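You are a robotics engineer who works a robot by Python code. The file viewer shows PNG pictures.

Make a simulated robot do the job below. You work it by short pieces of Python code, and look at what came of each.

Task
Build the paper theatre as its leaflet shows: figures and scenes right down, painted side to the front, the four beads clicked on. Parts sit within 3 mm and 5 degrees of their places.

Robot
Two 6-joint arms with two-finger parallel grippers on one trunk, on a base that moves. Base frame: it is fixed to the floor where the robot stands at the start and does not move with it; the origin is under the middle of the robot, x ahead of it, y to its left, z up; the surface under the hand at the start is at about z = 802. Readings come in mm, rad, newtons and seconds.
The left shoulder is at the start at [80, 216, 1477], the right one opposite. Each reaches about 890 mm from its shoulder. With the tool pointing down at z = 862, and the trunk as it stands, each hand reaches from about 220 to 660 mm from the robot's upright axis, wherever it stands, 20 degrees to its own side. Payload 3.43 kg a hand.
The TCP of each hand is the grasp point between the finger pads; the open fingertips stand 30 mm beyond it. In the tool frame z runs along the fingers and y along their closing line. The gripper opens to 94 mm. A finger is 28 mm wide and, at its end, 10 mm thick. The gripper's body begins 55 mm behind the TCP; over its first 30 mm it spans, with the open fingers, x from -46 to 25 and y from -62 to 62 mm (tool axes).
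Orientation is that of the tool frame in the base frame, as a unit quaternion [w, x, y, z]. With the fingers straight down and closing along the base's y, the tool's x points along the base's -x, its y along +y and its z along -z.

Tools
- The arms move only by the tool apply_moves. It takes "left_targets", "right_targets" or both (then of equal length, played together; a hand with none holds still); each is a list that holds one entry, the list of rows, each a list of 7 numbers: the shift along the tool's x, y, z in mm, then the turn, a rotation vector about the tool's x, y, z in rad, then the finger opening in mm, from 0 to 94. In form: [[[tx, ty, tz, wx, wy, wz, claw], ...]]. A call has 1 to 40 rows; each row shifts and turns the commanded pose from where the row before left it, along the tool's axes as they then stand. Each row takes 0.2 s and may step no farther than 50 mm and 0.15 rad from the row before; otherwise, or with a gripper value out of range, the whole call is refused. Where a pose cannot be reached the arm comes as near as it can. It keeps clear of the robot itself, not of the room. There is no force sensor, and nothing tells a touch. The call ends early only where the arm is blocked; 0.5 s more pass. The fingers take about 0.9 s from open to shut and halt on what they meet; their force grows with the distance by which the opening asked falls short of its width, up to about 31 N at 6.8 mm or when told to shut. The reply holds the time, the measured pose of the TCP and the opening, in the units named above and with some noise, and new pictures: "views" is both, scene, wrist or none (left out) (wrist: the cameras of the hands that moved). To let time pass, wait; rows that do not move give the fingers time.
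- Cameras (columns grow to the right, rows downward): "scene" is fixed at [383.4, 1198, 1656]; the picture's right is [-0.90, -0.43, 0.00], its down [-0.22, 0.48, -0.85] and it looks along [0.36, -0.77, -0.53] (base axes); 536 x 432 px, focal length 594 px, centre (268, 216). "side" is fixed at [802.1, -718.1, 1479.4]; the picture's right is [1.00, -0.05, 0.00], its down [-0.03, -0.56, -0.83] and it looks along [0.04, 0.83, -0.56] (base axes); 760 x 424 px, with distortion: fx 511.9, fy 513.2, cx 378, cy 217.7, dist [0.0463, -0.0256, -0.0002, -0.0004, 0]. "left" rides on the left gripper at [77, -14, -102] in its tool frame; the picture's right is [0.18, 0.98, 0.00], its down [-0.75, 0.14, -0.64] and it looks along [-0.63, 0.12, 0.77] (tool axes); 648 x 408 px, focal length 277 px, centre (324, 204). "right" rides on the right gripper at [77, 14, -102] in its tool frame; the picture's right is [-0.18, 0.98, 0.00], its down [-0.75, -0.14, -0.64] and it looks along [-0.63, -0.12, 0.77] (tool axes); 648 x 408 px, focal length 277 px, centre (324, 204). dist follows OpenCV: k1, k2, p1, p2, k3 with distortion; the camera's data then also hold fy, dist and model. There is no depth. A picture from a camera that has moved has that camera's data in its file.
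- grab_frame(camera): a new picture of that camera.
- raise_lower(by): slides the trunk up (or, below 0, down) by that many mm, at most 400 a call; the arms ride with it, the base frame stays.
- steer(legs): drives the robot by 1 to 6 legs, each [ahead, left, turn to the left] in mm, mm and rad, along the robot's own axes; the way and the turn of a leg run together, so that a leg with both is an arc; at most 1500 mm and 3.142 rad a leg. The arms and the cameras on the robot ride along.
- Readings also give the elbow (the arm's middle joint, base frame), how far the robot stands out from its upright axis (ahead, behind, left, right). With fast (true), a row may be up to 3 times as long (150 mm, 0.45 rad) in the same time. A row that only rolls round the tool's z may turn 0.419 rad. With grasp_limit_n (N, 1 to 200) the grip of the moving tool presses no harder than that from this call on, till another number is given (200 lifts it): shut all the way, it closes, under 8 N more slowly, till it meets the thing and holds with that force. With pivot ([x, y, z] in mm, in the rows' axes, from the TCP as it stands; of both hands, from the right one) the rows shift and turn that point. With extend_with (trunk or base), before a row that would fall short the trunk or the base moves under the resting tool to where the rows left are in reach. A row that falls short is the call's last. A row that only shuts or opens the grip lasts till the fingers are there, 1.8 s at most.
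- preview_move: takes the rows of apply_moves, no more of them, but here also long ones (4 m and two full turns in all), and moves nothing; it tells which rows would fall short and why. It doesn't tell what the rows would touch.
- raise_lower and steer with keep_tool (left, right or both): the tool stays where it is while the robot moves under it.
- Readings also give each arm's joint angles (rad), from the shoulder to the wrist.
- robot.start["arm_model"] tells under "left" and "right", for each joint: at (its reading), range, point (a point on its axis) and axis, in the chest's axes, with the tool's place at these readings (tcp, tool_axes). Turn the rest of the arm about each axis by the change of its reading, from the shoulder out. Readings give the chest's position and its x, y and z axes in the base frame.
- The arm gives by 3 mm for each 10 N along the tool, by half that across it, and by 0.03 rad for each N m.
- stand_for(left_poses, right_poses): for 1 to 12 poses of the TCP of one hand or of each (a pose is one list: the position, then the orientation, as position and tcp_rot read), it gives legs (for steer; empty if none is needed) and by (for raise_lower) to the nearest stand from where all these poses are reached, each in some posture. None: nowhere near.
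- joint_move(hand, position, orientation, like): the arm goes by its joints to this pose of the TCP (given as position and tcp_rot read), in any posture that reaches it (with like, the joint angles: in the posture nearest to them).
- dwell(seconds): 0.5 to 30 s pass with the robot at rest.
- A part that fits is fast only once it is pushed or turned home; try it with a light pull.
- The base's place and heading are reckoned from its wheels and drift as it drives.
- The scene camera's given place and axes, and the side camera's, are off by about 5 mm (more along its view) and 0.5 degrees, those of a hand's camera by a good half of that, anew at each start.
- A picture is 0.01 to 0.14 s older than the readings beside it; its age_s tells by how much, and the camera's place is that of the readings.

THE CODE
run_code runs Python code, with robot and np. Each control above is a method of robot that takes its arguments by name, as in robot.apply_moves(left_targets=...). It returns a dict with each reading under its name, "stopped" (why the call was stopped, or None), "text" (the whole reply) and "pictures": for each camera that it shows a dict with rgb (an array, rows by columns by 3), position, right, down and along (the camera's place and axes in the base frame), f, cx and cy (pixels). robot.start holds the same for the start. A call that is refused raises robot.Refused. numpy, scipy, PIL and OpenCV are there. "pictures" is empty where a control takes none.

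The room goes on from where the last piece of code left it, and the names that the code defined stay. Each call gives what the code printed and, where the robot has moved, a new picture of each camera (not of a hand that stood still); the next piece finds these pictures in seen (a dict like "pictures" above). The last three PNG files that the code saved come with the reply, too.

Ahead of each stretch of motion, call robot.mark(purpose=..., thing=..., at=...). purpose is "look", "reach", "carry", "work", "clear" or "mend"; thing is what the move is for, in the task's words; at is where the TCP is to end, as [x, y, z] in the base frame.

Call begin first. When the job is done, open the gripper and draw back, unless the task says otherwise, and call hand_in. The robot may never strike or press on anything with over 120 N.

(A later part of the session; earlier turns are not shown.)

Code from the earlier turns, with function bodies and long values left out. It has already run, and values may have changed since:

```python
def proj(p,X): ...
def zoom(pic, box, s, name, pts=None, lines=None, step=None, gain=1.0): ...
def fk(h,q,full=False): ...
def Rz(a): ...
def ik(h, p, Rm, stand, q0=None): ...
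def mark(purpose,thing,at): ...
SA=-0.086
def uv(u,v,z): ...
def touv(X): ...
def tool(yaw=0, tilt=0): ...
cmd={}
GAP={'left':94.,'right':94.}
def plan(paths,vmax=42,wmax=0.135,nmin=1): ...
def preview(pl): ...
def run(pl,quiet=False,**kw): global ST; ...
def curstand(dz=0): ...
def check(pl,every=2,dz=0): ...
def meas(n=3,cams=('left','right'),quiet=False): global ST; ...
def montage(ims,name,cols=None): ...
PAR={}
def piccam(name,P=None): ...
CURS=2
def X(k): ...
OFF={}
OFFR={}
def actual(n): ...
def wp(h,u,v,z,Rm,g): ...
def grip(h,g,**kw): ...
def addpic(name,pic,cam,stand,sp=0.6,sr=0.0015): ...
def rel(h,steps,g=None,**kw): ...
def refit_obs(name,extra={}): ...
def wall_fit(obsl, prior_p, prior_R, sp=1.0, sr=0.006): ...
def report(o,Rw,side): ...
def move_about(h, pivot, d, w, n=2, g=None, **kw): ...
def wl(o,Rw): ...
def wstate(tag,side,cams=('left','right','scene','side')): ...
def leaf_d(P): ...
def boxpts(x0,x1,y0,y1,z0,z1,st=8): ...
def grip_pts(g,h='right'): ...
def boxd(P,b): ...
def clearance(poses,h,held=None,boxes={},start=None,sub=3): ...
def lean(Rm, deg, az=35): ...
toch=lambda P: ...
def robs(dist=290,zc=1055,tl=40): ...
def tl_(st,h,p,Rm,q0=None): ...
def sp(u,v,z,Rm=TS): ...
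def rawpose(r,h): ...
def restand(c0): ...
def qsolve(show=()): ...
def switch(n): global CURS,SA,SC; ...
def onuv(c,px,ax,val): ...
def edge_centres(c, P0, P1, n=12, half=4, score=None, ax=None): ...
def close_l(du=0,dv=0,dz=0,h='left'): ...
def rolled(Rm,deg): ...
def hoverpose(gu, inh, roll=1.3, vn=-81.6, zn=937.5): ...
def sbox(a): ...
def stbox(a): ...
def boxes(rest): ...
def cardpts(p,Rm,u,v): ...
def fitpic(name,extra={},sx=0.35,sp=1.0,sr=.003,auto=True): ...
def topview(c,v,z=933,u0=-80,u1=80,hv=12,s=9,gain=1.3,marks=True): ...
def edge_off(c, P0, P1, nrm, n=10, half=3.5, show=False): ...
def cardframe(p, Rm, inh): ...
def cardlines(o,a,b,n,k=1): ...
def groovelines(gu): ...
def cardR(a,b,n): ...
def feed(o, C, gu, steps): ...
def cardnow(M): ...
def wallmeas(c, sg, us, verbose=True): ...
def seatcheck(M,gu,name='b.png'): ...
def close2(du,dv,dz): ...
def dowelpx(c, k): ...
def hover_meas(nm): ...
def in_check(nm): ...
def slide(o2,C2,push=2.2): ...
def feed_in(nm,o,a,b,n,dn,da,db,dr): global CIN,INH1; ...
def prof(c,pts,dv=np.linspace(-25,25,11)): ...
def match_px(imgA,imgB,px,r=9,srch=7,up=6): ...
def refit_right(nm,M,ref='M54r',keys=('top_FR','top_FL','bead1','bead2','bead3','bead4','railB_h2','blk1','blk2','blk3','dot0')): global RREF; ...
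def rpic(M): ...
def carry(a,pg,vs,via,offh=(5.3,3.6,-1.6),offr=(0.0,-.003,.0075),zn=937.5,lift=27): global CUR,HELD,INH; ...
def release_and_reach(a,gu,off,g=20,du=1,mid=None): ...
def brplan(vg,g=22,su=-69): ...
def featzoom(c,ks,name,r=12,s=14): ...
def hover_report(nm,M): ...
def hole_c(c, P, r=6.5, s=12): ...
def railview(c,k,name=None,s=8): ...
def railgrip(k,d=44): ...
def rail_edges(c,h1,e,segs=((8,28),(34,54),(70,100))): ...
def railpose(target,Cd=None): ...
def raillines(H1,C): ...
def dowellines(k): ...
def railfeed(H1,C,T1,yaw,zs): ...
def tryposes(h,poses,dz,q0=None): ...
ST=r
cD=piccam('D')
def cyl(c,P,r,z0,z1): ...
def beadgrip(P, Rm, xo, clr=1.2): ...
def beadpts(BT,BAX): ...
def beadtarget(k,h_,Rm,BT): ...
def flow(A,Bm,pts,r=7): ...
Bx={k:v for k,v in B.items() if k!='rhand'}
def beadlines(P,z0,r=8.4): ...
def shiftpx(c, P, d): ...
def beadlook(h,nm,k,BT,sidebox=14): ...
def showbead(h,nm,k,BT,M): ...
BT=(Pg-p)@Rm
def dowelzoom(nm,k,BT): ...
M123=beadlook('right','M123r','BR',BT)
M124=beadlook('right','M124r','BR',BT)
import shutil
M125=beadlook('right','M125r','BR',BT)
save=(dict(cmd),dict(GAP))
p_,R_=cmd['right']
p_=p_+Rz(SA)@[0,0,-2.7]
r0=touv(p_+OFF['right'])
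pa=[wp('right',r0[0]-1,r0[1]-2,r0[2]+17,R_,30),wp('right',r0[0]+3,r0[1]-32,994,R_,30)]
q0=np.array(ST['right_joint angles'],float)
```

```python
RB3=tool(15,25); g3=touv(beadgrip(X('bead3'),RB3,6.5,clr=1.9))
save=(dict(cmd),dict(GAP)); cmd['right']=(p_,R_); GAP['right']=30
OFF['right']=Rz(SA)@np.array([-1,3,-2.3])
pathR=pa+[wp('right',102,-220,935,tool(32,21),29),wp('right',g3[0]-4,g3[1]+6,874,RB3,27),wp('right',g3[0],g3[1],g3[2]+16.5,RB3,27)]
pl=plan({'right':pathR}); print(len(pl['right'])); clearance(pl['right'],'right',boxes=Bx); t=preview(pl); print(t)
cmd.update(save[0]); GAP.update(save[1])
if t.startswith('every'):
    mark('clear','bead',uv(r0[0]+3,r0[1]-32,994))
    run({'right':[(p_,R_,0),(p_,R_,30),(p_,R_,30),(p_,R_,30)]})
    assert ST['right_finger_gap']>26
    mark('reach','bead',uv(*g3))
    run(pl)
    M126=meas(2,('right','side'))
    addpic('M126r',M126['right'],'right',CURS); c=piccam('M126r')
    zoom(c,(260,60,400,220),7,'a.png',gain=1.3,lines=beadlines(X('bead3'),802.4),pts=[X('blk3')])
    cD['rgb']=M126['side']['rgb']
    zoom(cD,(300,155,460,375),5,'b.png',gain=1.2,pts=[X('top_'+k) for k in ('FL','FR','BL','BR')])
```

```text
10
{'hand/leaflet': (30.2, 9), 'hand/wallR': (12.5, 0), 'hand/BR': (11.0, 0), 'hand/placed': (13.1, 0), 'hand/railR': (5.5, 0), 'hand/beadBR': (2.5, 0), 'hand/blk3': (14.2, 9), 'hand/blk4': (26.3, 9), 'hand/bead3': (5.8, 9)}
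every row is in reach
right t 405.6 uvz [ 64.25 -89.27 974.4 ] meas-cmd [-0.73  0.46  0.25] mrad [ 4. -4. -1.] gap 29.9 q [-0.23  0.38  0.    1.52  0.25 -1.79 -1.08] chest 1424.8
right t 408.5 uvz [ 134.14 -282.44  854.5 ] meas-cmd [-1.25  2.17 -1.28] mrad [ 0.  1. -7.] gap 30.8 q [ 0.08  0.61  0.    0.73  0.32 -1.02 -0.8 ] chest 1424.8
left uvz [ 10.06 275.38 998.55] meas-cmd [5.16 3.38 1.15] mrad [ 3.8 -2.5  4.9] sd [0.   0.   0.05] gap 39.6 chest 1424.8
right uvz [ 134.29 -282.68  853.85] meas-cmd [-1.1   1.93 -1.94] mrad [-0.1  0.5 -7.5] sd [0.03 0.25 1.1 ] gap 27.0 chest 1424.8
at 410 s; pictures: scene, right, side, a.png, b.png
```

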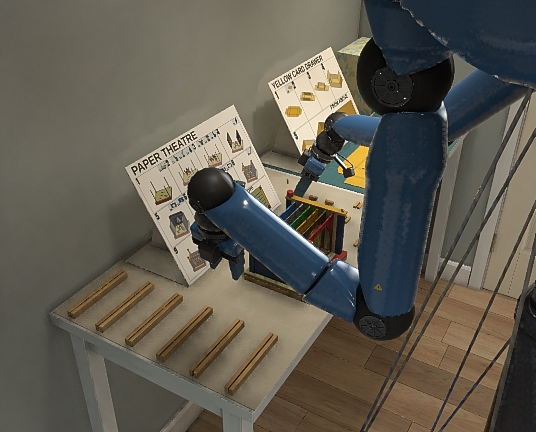

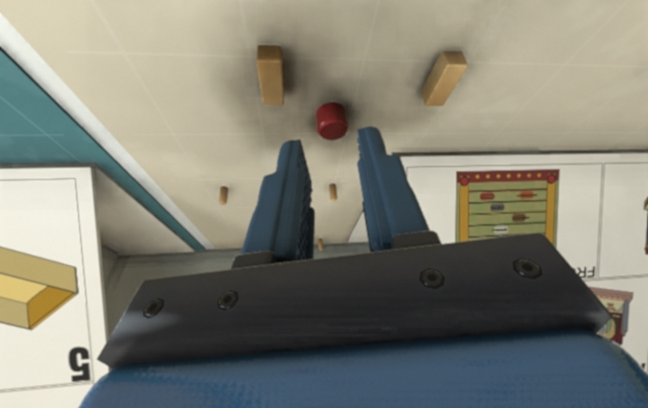

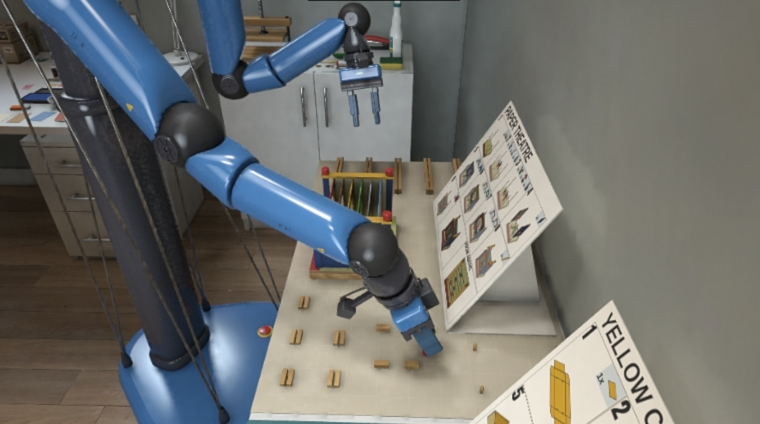

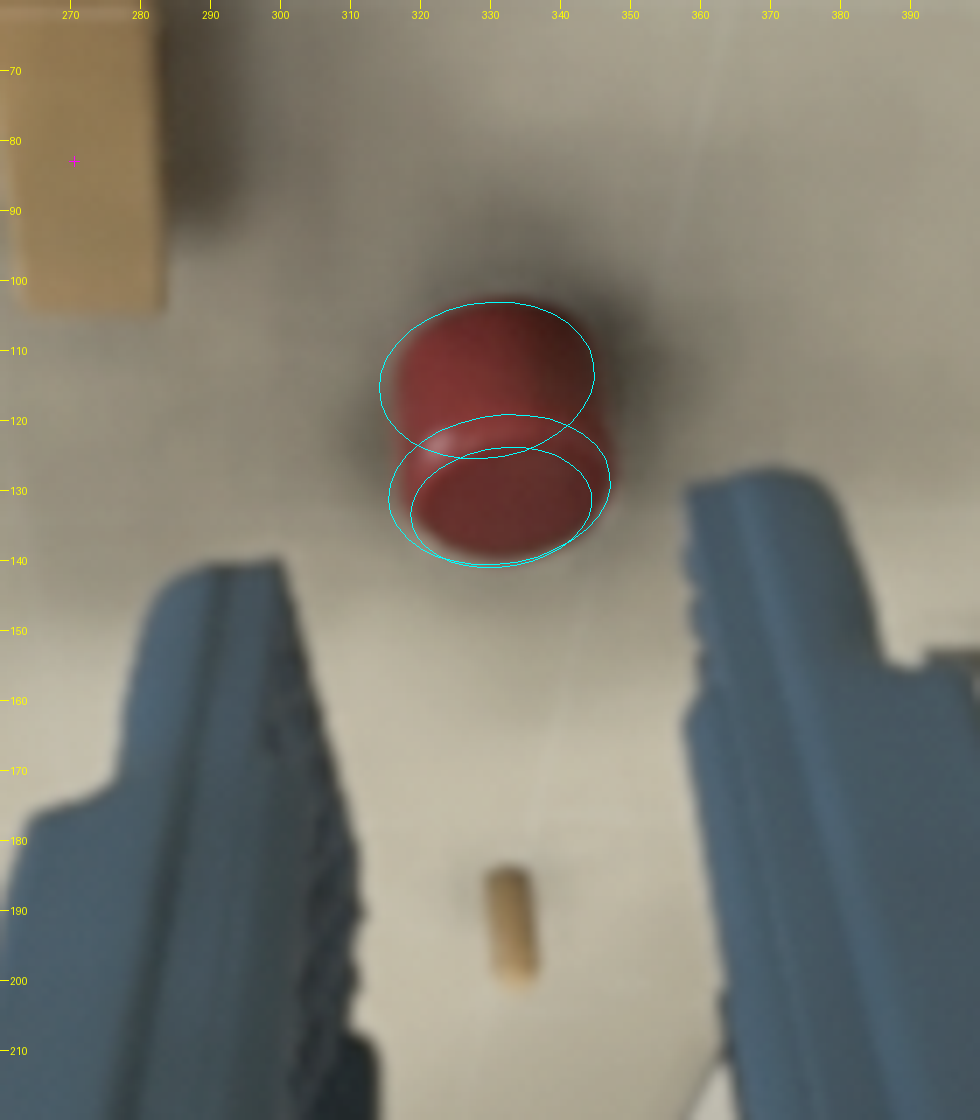

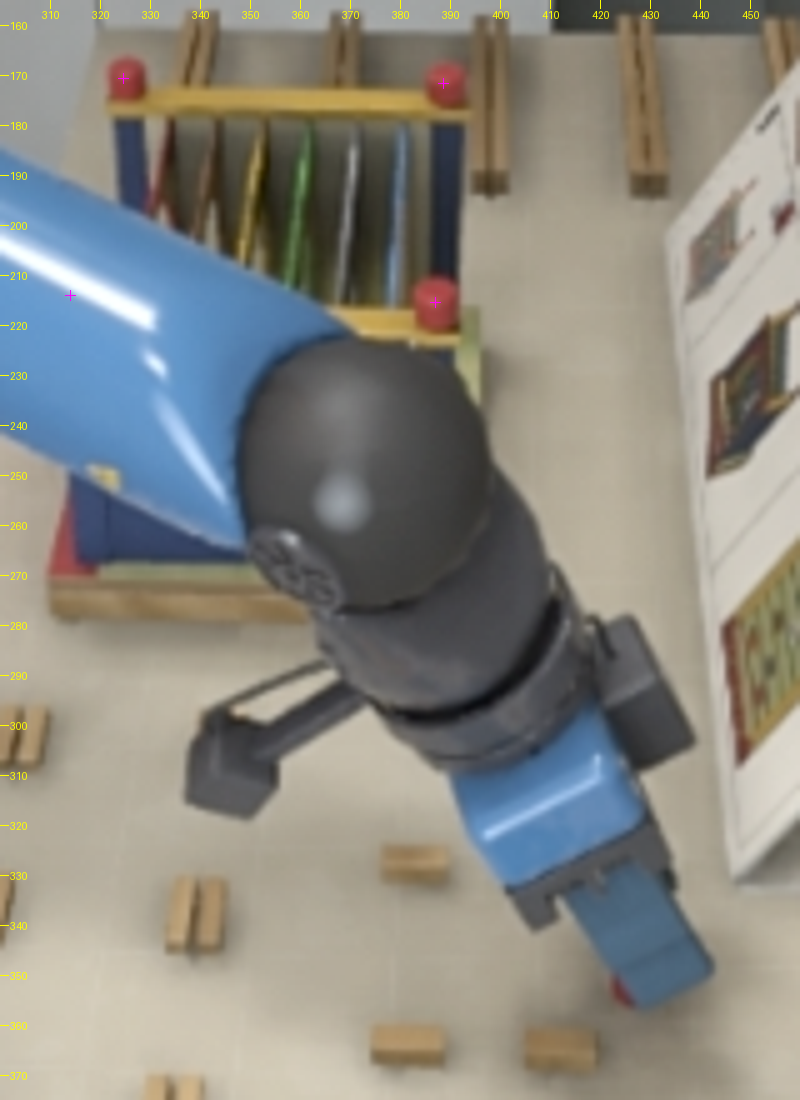

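```python
p,Rm=actual('M126r')
P3=shiftpx(c,X('bead3'),np.array([0.9,-0.7])); print(touv(P3))
d=touv(beadgrip(P3,Rm,6.5,clr=2.0))-touv(p); print(d)
rel('right',[(d[0]*.7,d[1]*.7,d[2]*.38),(d[0]*.2,d[1]*.2,d[2]*.42),(0,0,d[2]*.2)])
grip('right',0)
M127=meas(2,('right','side'))
addpic('M127r',M127['right'],'right',CURS); c=piccam('M127r'); p,Rm=actual('M127r')
Pg=np.r_[P3[:2],802.4]; t_=(Pg+[0,0,8]-p)@Rm; print('bead in tool',t_); Pg=Pg-Rm[:,1]*(t_[1]+.15)
montage([zoom(c,(290,115,370,195),10,None,gain=1.4),zoom(c,(290,115,370,195),10,None,gain=1.4,lines=beadlines(Pg,802.4))],'a.png')
```

```text
[ 140.41 -279.42  808.5 ]
[ -0.43   1.55 -16.76]
right t 410.6 uvz [ 134.96 -281.27  839.4 ] meas-cmd [-0.04  1.93  0.38] mrad [ 0.  1. -7.] gap 27.0 q [ 0.08  0.64  0.    0.62  0.33 -0.94 -0.83] chest 1424.8
right t 411.5 uvz [ 135.16 -281.36  839.1 ] meas-cmd [0.17 1.85 0.08] mrad [ 0.  1. -7.] gap 15.7 q [ 0.08  0.64  0.    0.62  0.33 -0.94 -0.83] chest 1424.8
left uvz [ 10.06 275.38 998.5 ] meas-cmd [5.16 3.38 1.1 ] mrad [ 3.1 -1.8  4.8] sd [0. 0. 0.] gap 39.6 chest 1424.8
right uvz [ 134.88 -281.39  838.66] meas-cmd [-0.12  1.81 -0.36] mrad [-0.6 -0.2 -7.3] sd [0.28 0.01 0.44] gap 15.7 chest 1424.8
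bead in tool [ 6.65  0.53 28.08]
at 413 s; pictures: scene, right, side, a.png
```

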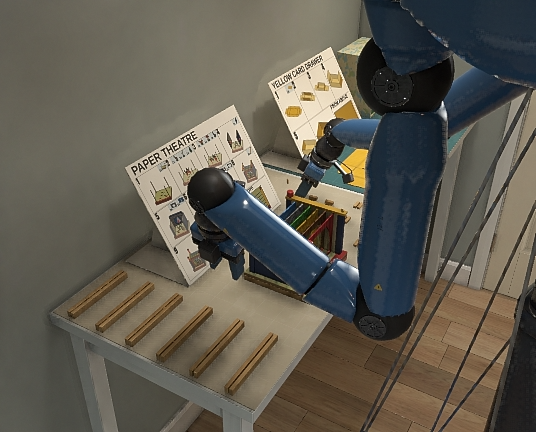

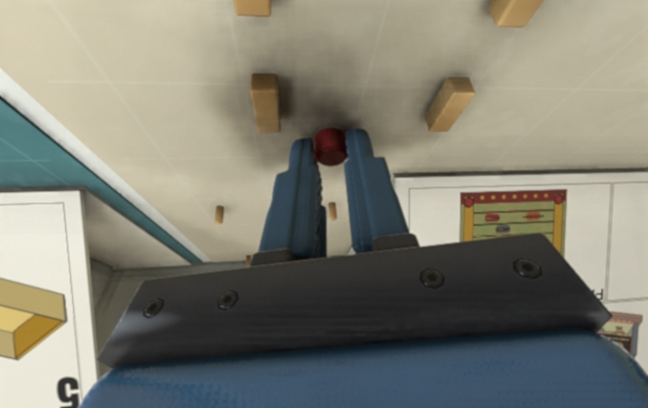

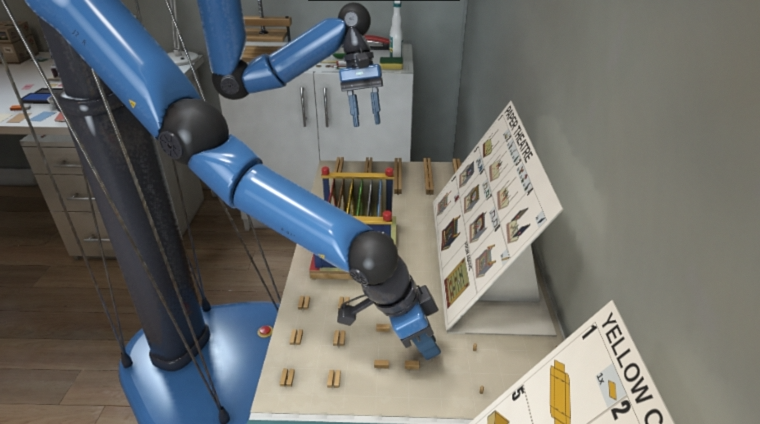

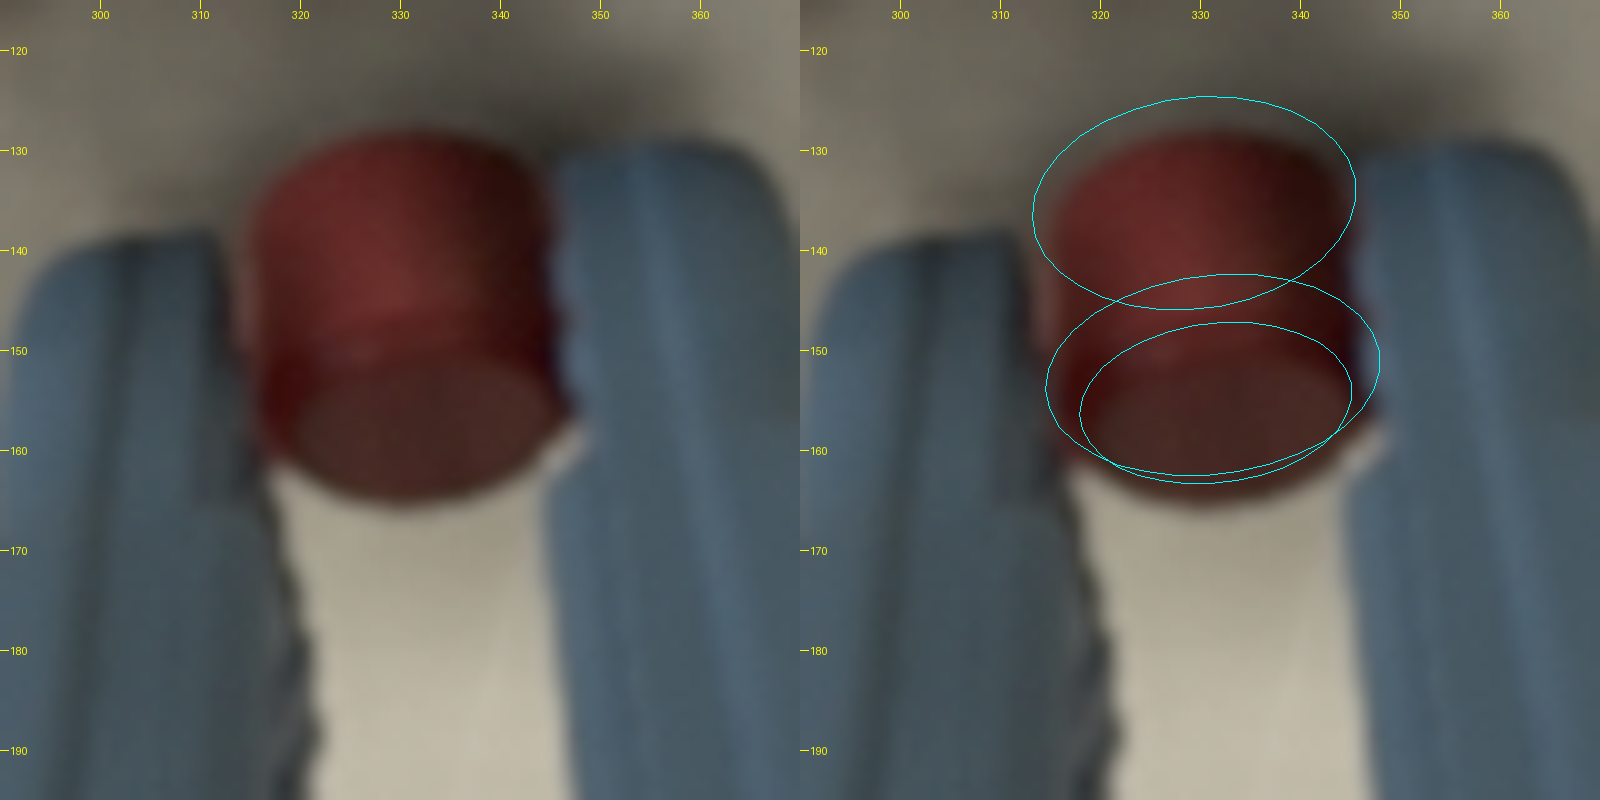

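```python
def fingerlines(p,Rm,g):
    L=[]
    for y in (-(g/2+10),-g/2):
        L.append([p+Rm@[x,y,z] for x,z in((14,-20),(14,30),(-14,30),(-14,-20))])
    return L
PAR['pic_M127r'][:3]=Rz(SA)@[-0.6,0,-1.0]; c=piccam('M127r'); p,Rm=actual('M127r'); print(touv(p))
Pg=np.r_[X('bead3')[:2],802.4]; t_=(Pg+[0,0,8]-p)@Rm; print('bead in tool',t_); Pg=Pg-Rm[:,1]*(t_[1]+.15)
cD['rgb']=M127['side']['rgb']; cB=dict(cD); cB['rgb']=M125['side']['rgb']
montage([zoom(c,(300,118,360,178),12,None,gain=1.4,lines=beadlines(Pg,802.4)),zoom(cD,(410,335,446,371),20,None,gain=1.3,lines=fingerlines(p,Rm,16.5)+beadlines(Pg,802.4)),zoom(cB,(410,335,446,371),20,None,gain=1.3,lines=beadlines(X('bead3'),802.4)),zoom(cD,(410,335,446,371),20,None,gain=1.3)],'a.png',cols=2)
```

```text
[ 134.28 -281.39  837.66]
bead in tool [ 5.33 -0.17 27.6 ]
at 413 s; pictures: a.png
```

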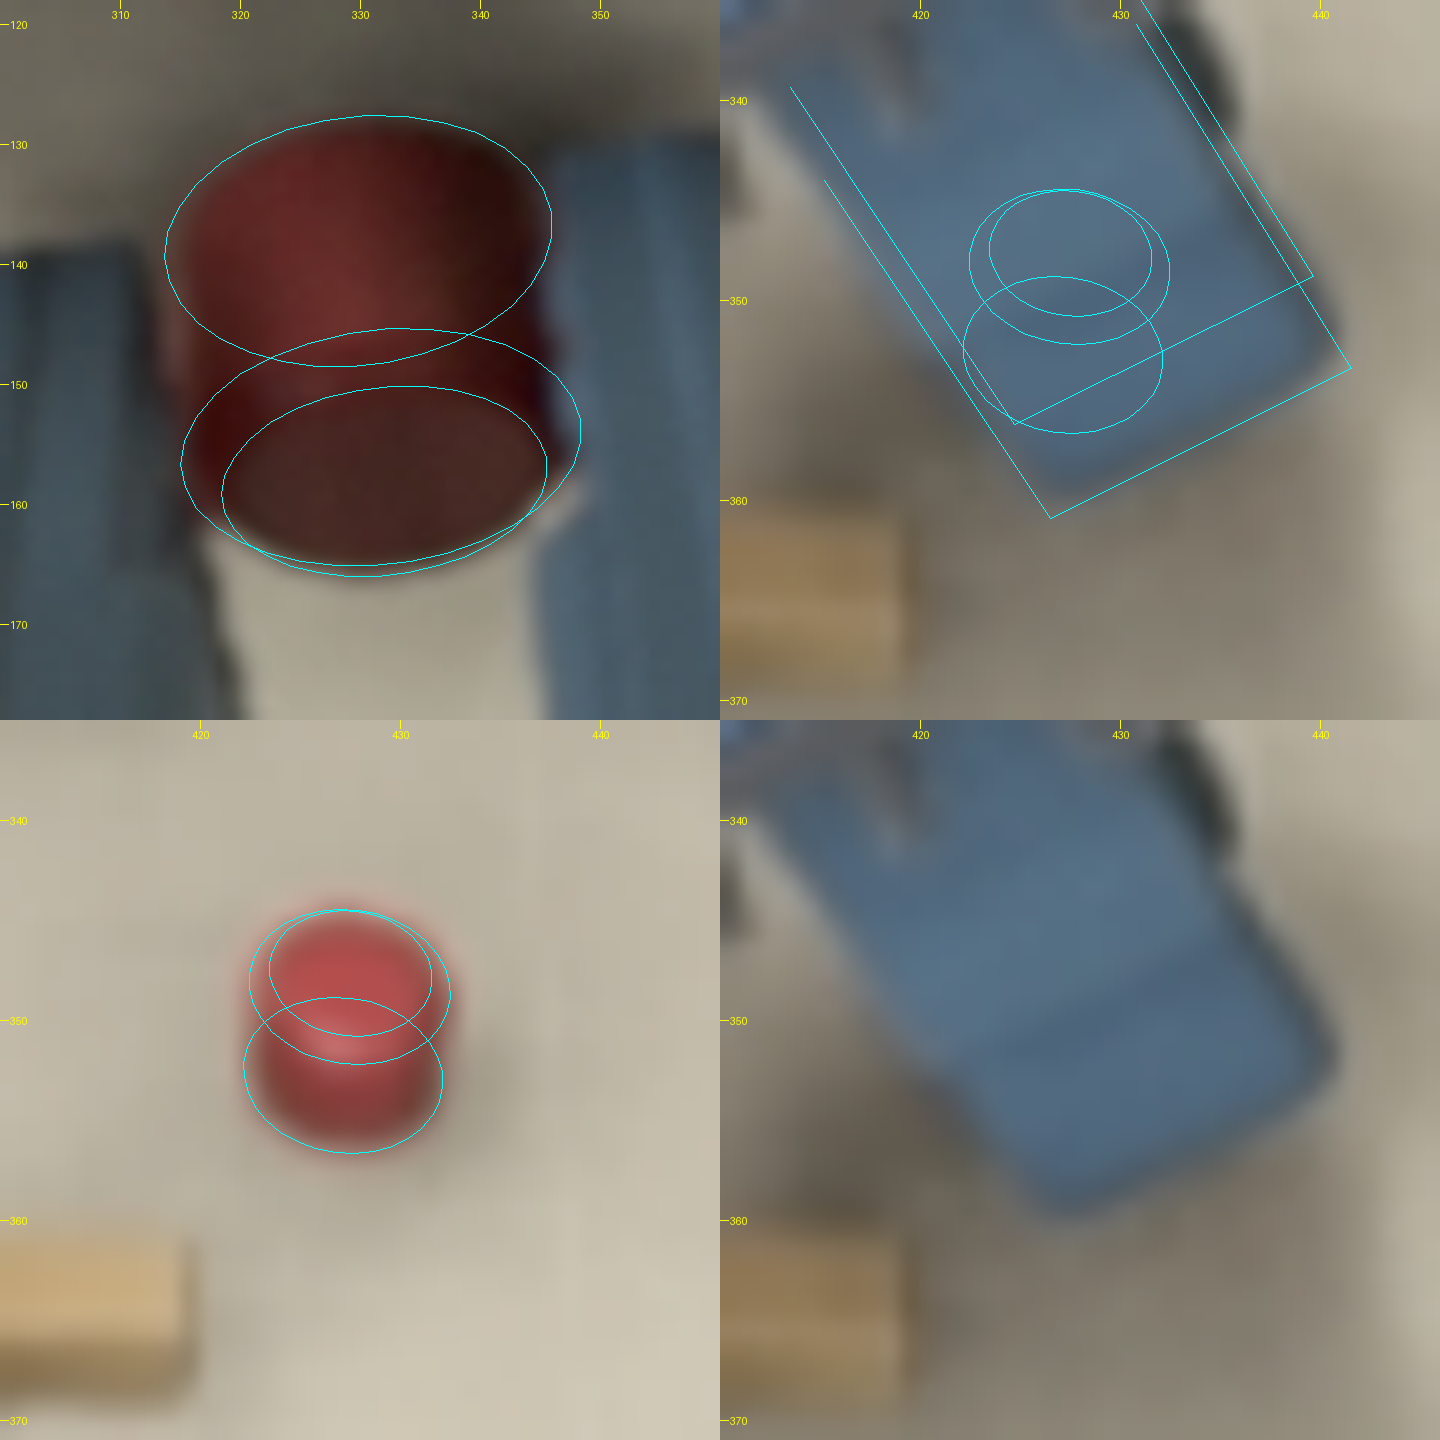

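```python
Pg3=shiftpx(c,Pg+[0,0,6],np.array([0.3,0.1]))-[0,0,6]
BT=(Pg3-p)@Rm; BAX=np.array([0,0,1.])@Rm; print(BT,BAX)
OFF['right']=Rz(SA)@np.array([-0.2,1.2,-0.3]); OFFR['right']=np.eye(3)
Rc=cmd['right'][1]; T=beadtarget('FR',4.5,Rm,BT); print(T)
c0_=touv(cmd['right'][0]+OFF['right'])
path=[wp('right',c0_[0]-2,c0_[1]+1,870,Rc,0),wp('right',60,-230,950,Rc,0),wp('right',-50,-125,997,Rc,0),wp('right',T[0]+1,T[1]-2,T[2]+7,Rc,0),wp('right',*T,Rc,0)]
pl=plan({'right':path}); print(len(pl['right'])); t=preview(pl); print(t); check(pl,every=3)
Bx.pop('bead3',None)
clearance(pl['right'],'right',held=beadpts(BT,BAX),boxes=Bx)
def sidefinger(nm,k,M):
    p,Rm=actual(nm); cD['rgb']=M['side']['rgb']; q=proj(cD,X('top_'+k))[0]; x1,y1=int(q[0]),int(q[1]); Pb=p+Rm@BT
    montage([zoom(cD,(x1-18,y1-20,x1+20,y1+14),20,None,gain=1.3),zoom(cD,(x1-18,y1-20,x1+20,y1+14),20,None,gain=1.3,lines=fingerlines(p,Rm,16.5)+dowellines('top_'+k))],'c.png')
if t.startswith('every'):
    mark('carry','bead',uv(T[0],T[1],T[2]-12.4))
    run(pl)
    M128=beadlook('right','M128r','FR',BT)
    dowelzoom('M128r','FR',BT); sidefinger('M128r','FR',M128)
```

```text
[ 8.59 -0.01 34.9 ] [-0.42 -0.   -0.91]
[-74.87 -84.85 987.39]
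10
every row is in reach
right 0 [ 133.69 -282.56  863.93] tip [ 145.93 -279.27  836.74] q [ 0.08  0.6   0.    0.78  0.31 -1.06 -0.79] err 0.0 elb [ 313.14 -234.1  -278.7 ]
right 3 [  63.65 -233.91  948.05] tip [  75.9  -230.63  920.86] q [ 0.04  0.29  0.    1.54  0.26 -1.48 -0.63] err 0.0 elb [ 218.61 -221.76 -336.41]
right 6 [ -23.23 -156.92  992.74] tip [ -10.99 -153.64  965.55] q [-0.07  0.03  0.    2.02  0.22 -1.67 -0.47] err 0.0 elb [ 129.23 -212.28 -360.62]
right 9 [-74.67 -86.05 987.69] tip [-62.42 -82.76 960.5 ] q [-0.26 -0.14  0.    2.19  0.14 -1.63 -0.31] err 0.0 elb [  65.6  -219.32 -363.75]
{'hand/leaflet': (30.6, 0), 'hand/wallR': (21.3, 9), 'hand/FR': (8.2, 9), 'hand/placed': (30.2, 9), 'hand/railR': (14.3, 9), 'hand/blk3': (15.0, 0), 'hand/blk4': (38.0, 0), 'held/leaflet': (36.6, 0), 'held/wallR': (19.1, 9), 'held/FR': (5.1, 9), 'held/placed': (21.7, 9), 'held/railR': (12.1, 9), 'held/blk3': (18.6, 0), 'held/blk4': (39.1, 0)}
right t 414.9 uvz [-77.29 -84.14 986.3 ] meas-cmd [-2.61  1.9  -1.39] mrad [ 6. -2.  0.] gap 15.7 q [-0.26 -0.15  0.    2.2   0.14 -1.63 -0.3 ] chest 1424.8
gap 15.7 raw [-77.04 -84.4  986.15] cmd [-74.67 -86.05 987.69] bead bottom [-70.31 -82.53 950.89] err [-2.18  0.59  3.26]
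at 416 s; pictures: scene, right, side, a.png, b.png, c.png
```

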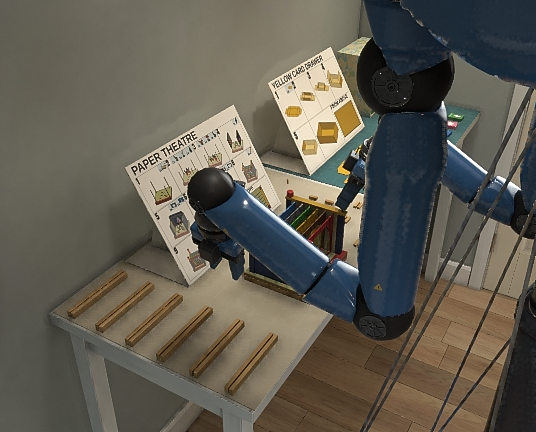

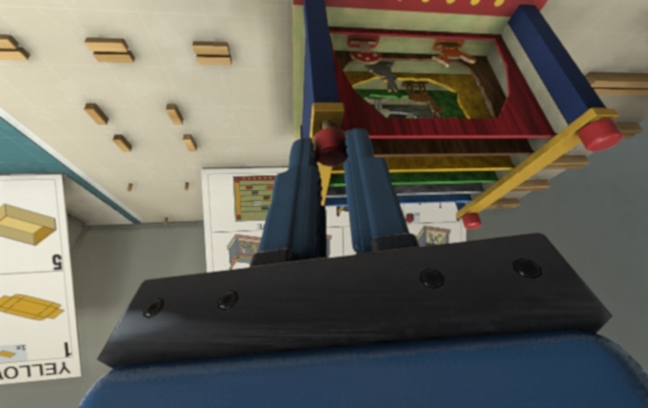

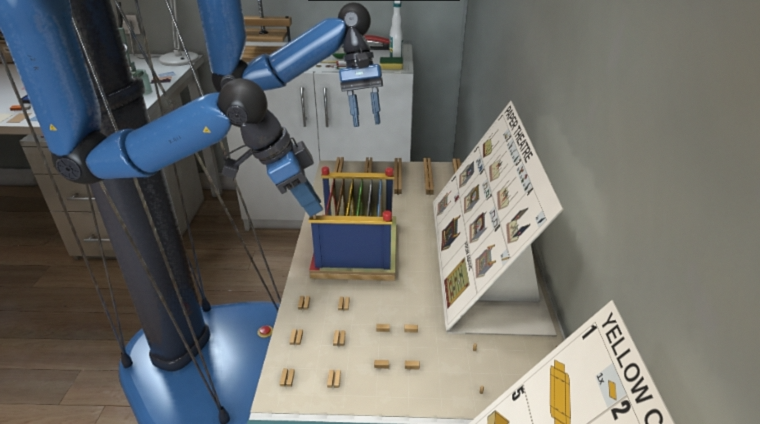

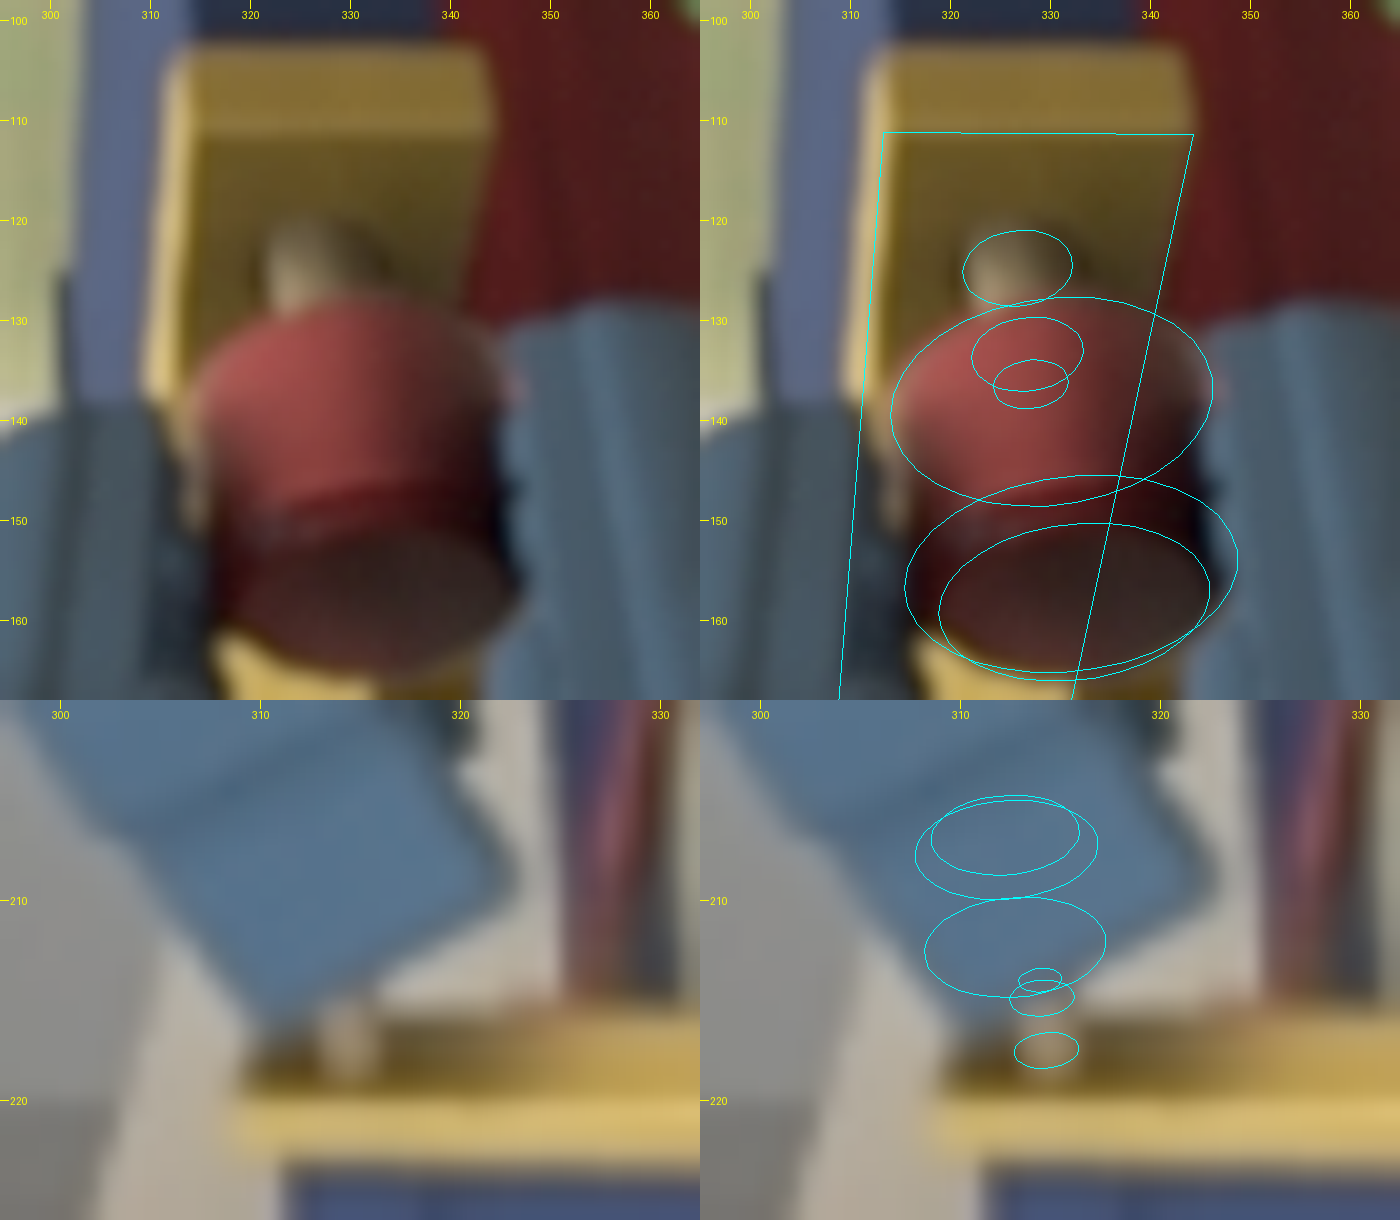

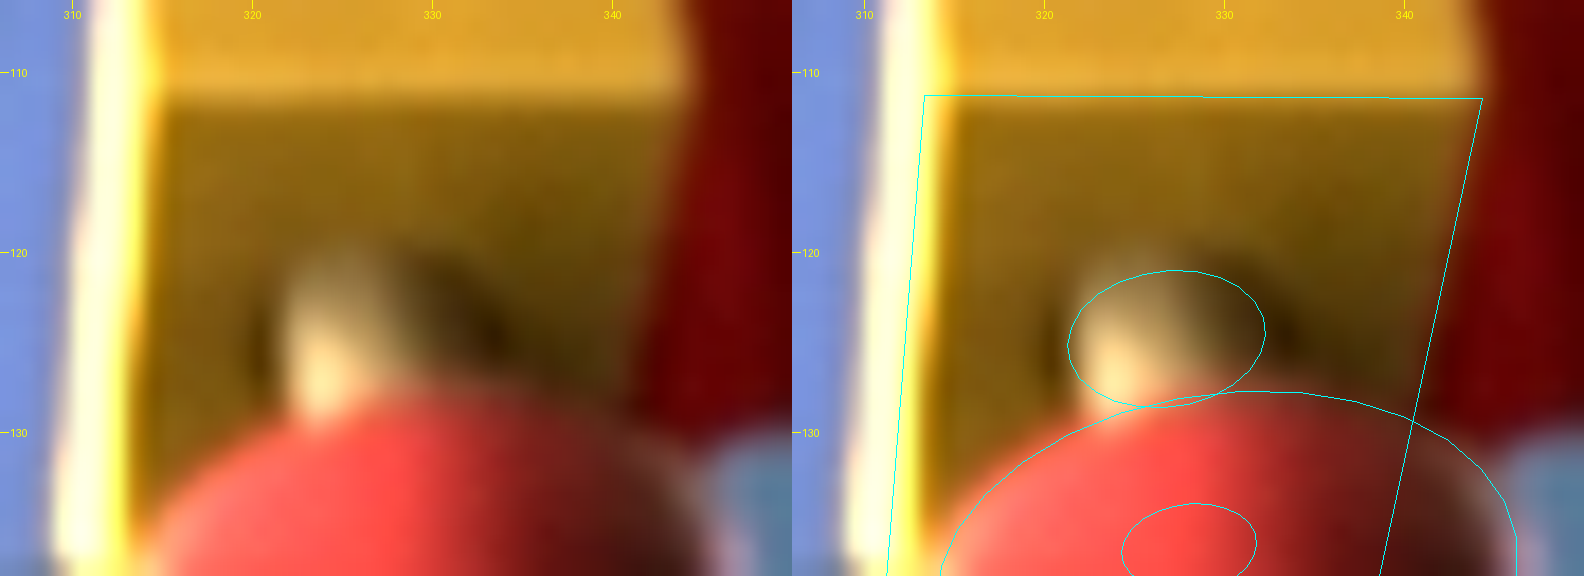

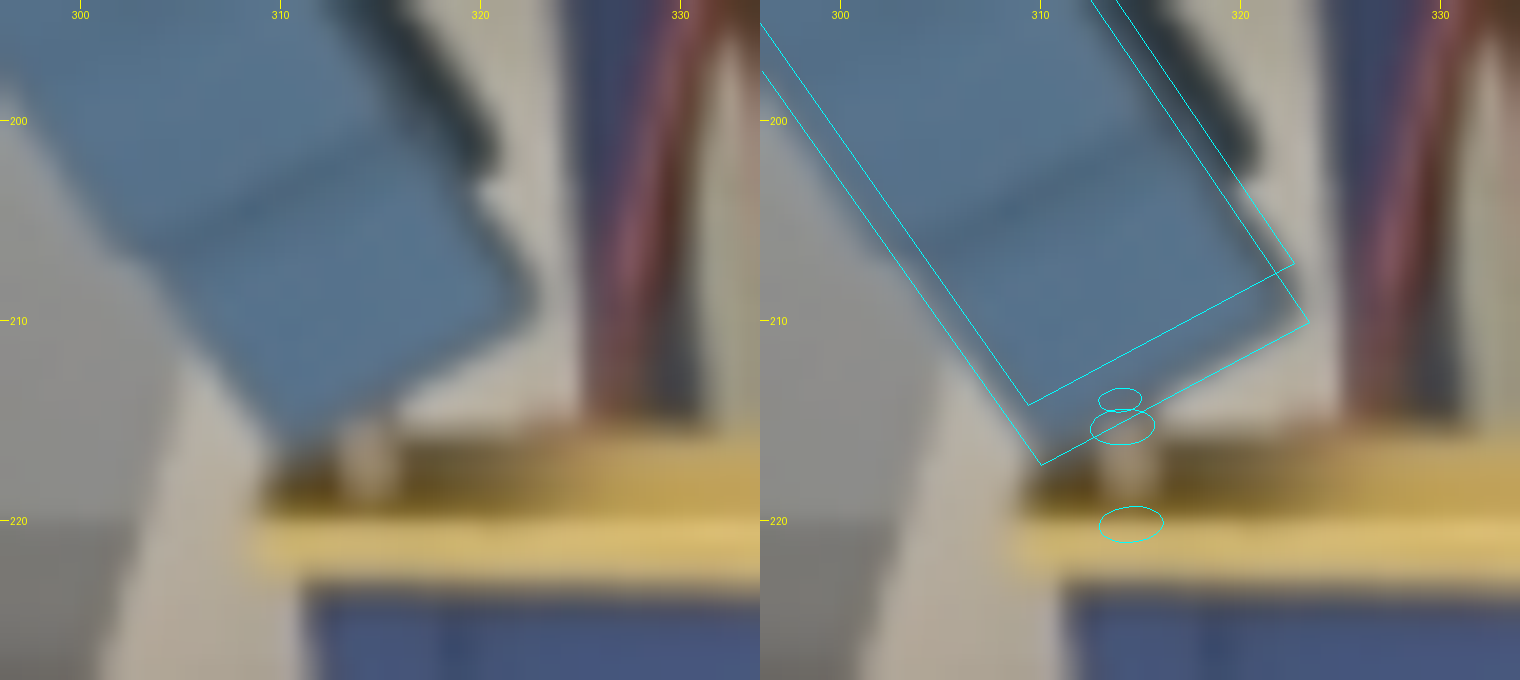

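```python
rel('right',[(1.3,-0.3,-1.0),(0.3,-0.1,-1.4)])
M129=beadlook('right','M129r','FR',BT)
sidefinger('M129r','FR',M129)
```

```text
right t 417.3 uvz [-75.38 -85.61 983.6 ] meas-cmd [-2.3   0.84 -1.69] mrad [ 4. -2. -2.] gap 15.7 q [-0.26 -0.15  0.    2.18  0.15 -1.62 -0.3 ] chest 1424.8
gap 15.7 raw [-75.4  -85.87 982.94] cmd [-73.07 -86.45 985.29] bead bottom [-68.67 -84.   947.69] err [-0.54 -0.87  0.06]
at 419 s; pictures: scene, side, a.png, c.png
```

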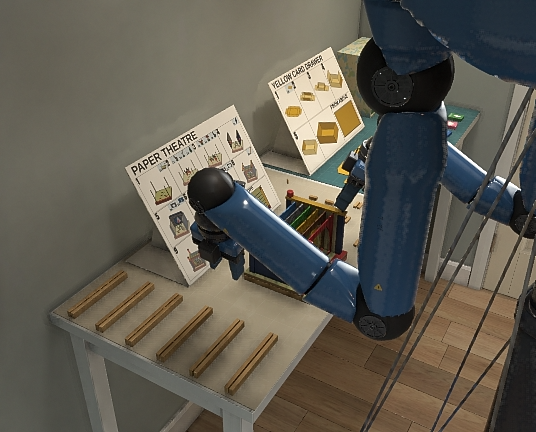

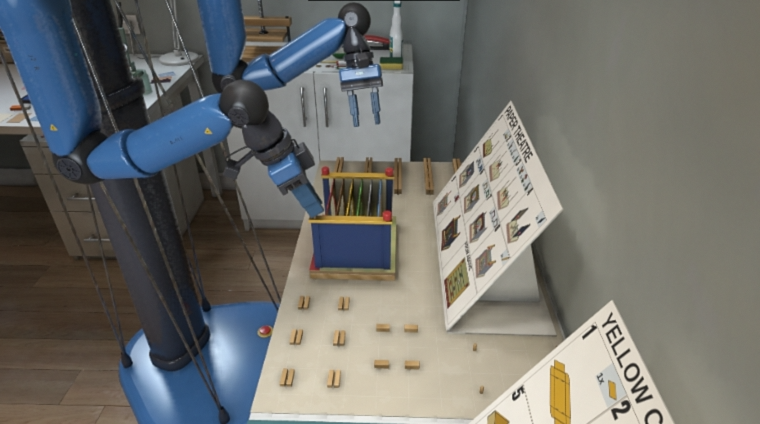

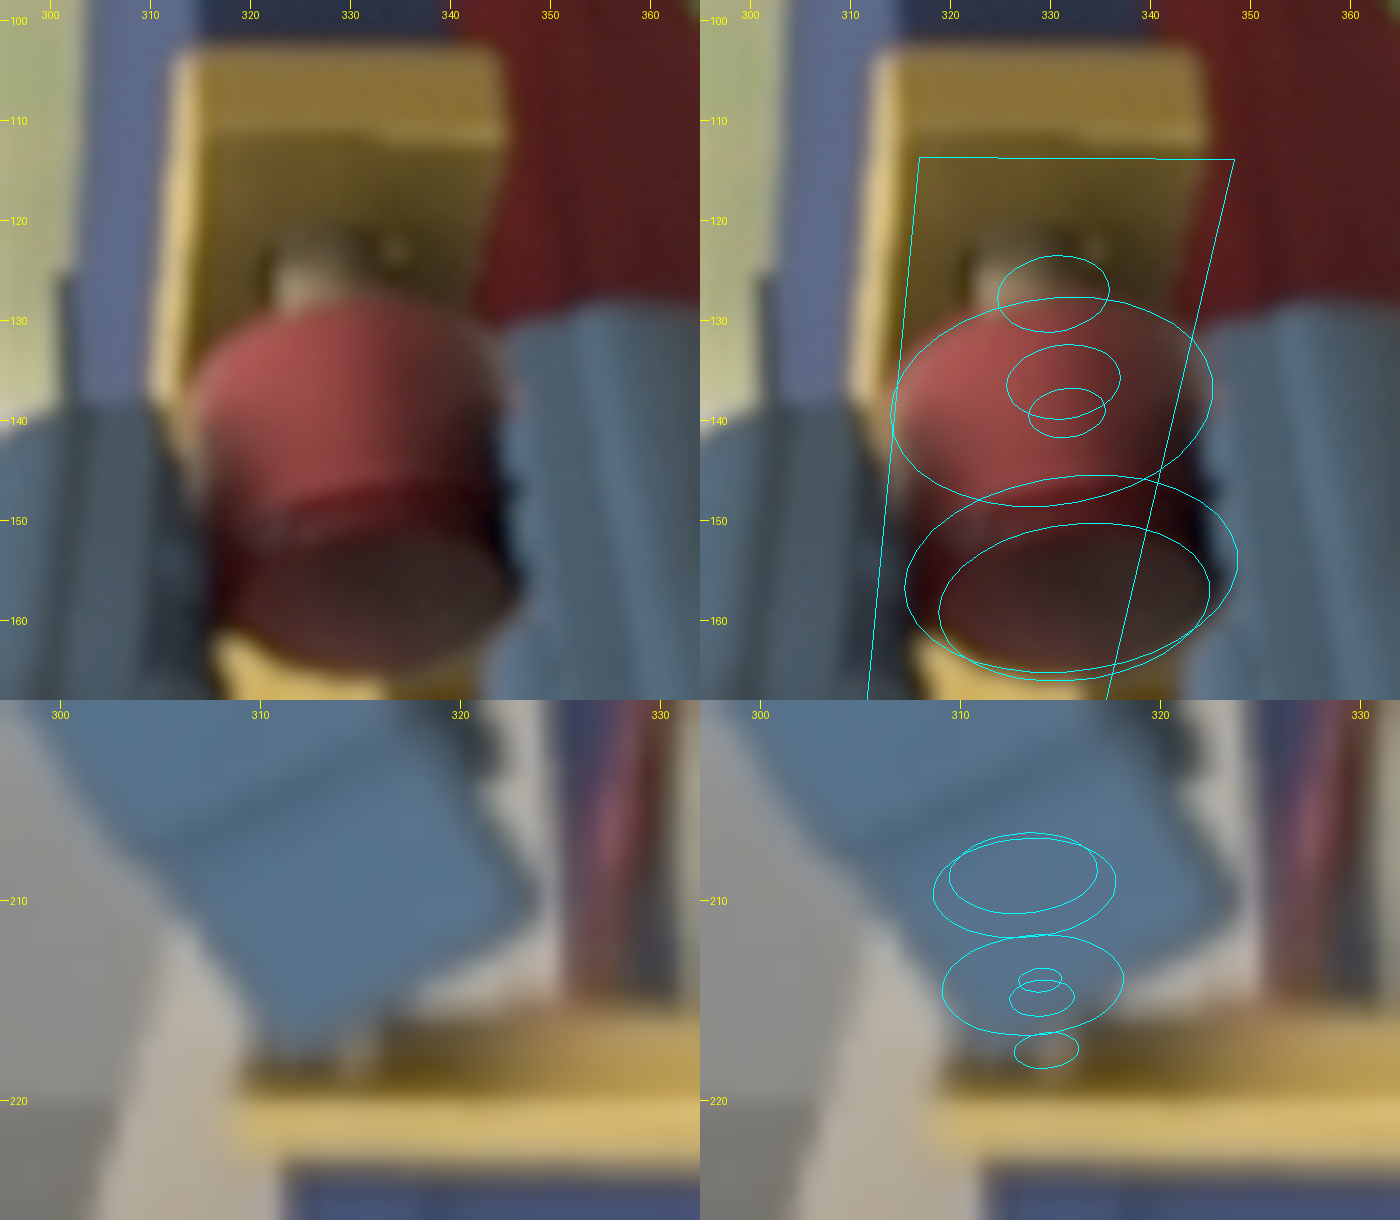

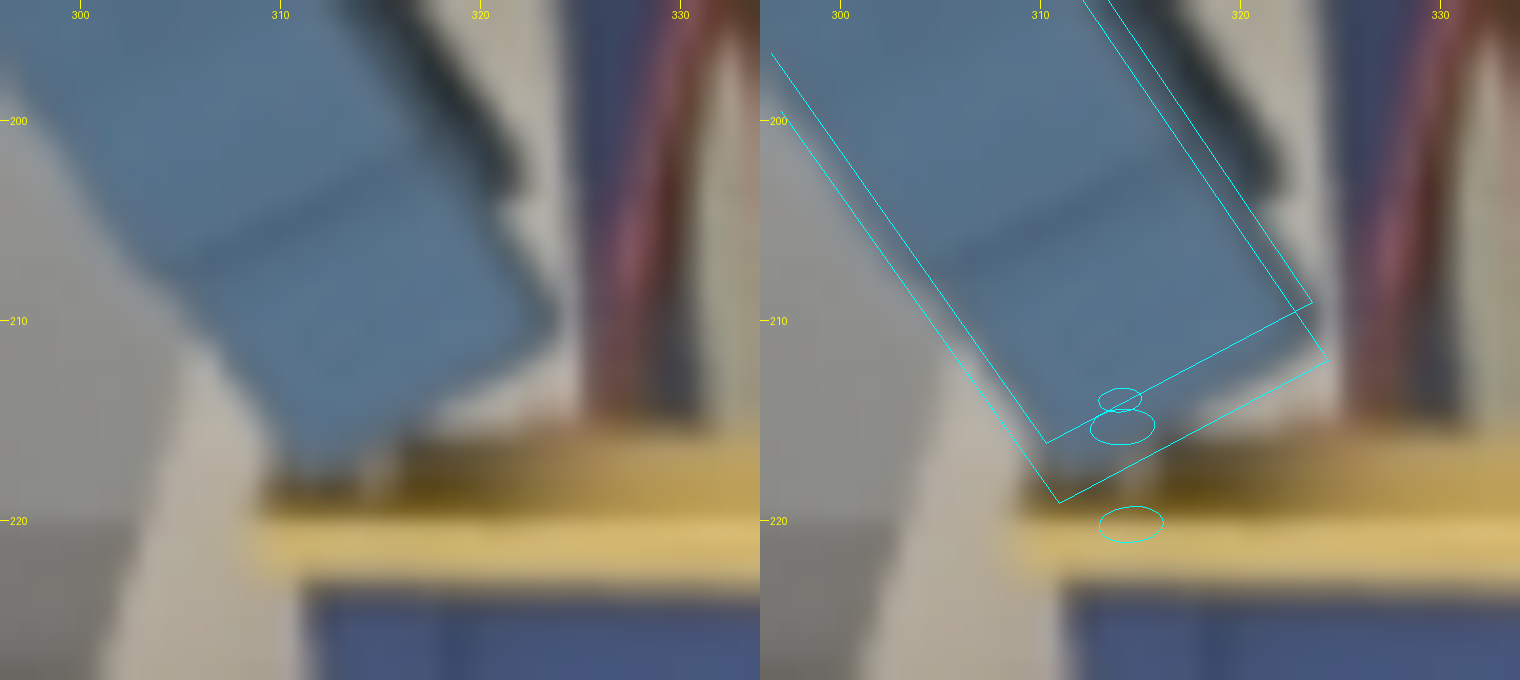

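```python
rel('right',[(0.15,-0.3,-2.2),(0,0,-2.8)])
M130=beadlook('right','M130r','FR',BT)
```

```text
right t 419.6 uvz [-75.21 -85.1  980.6 ] meas-cmd [-2.29  1.65  0.31] mrad [5. 2. 0.] gap 15.7 q [-0.26 -0.15  0.    2.17  0.15 -1.61 -0.31] chest 1424.8
gap 15.7 raw [-74.65 -84.66 979.43] cmd [-72.92 -86.75 980.29] bead bottom [-67.97 -82.71 944.17] err [ 0.16  0.41 -3.46]
at 421 s; pictures: scene, right, side, a.png
```

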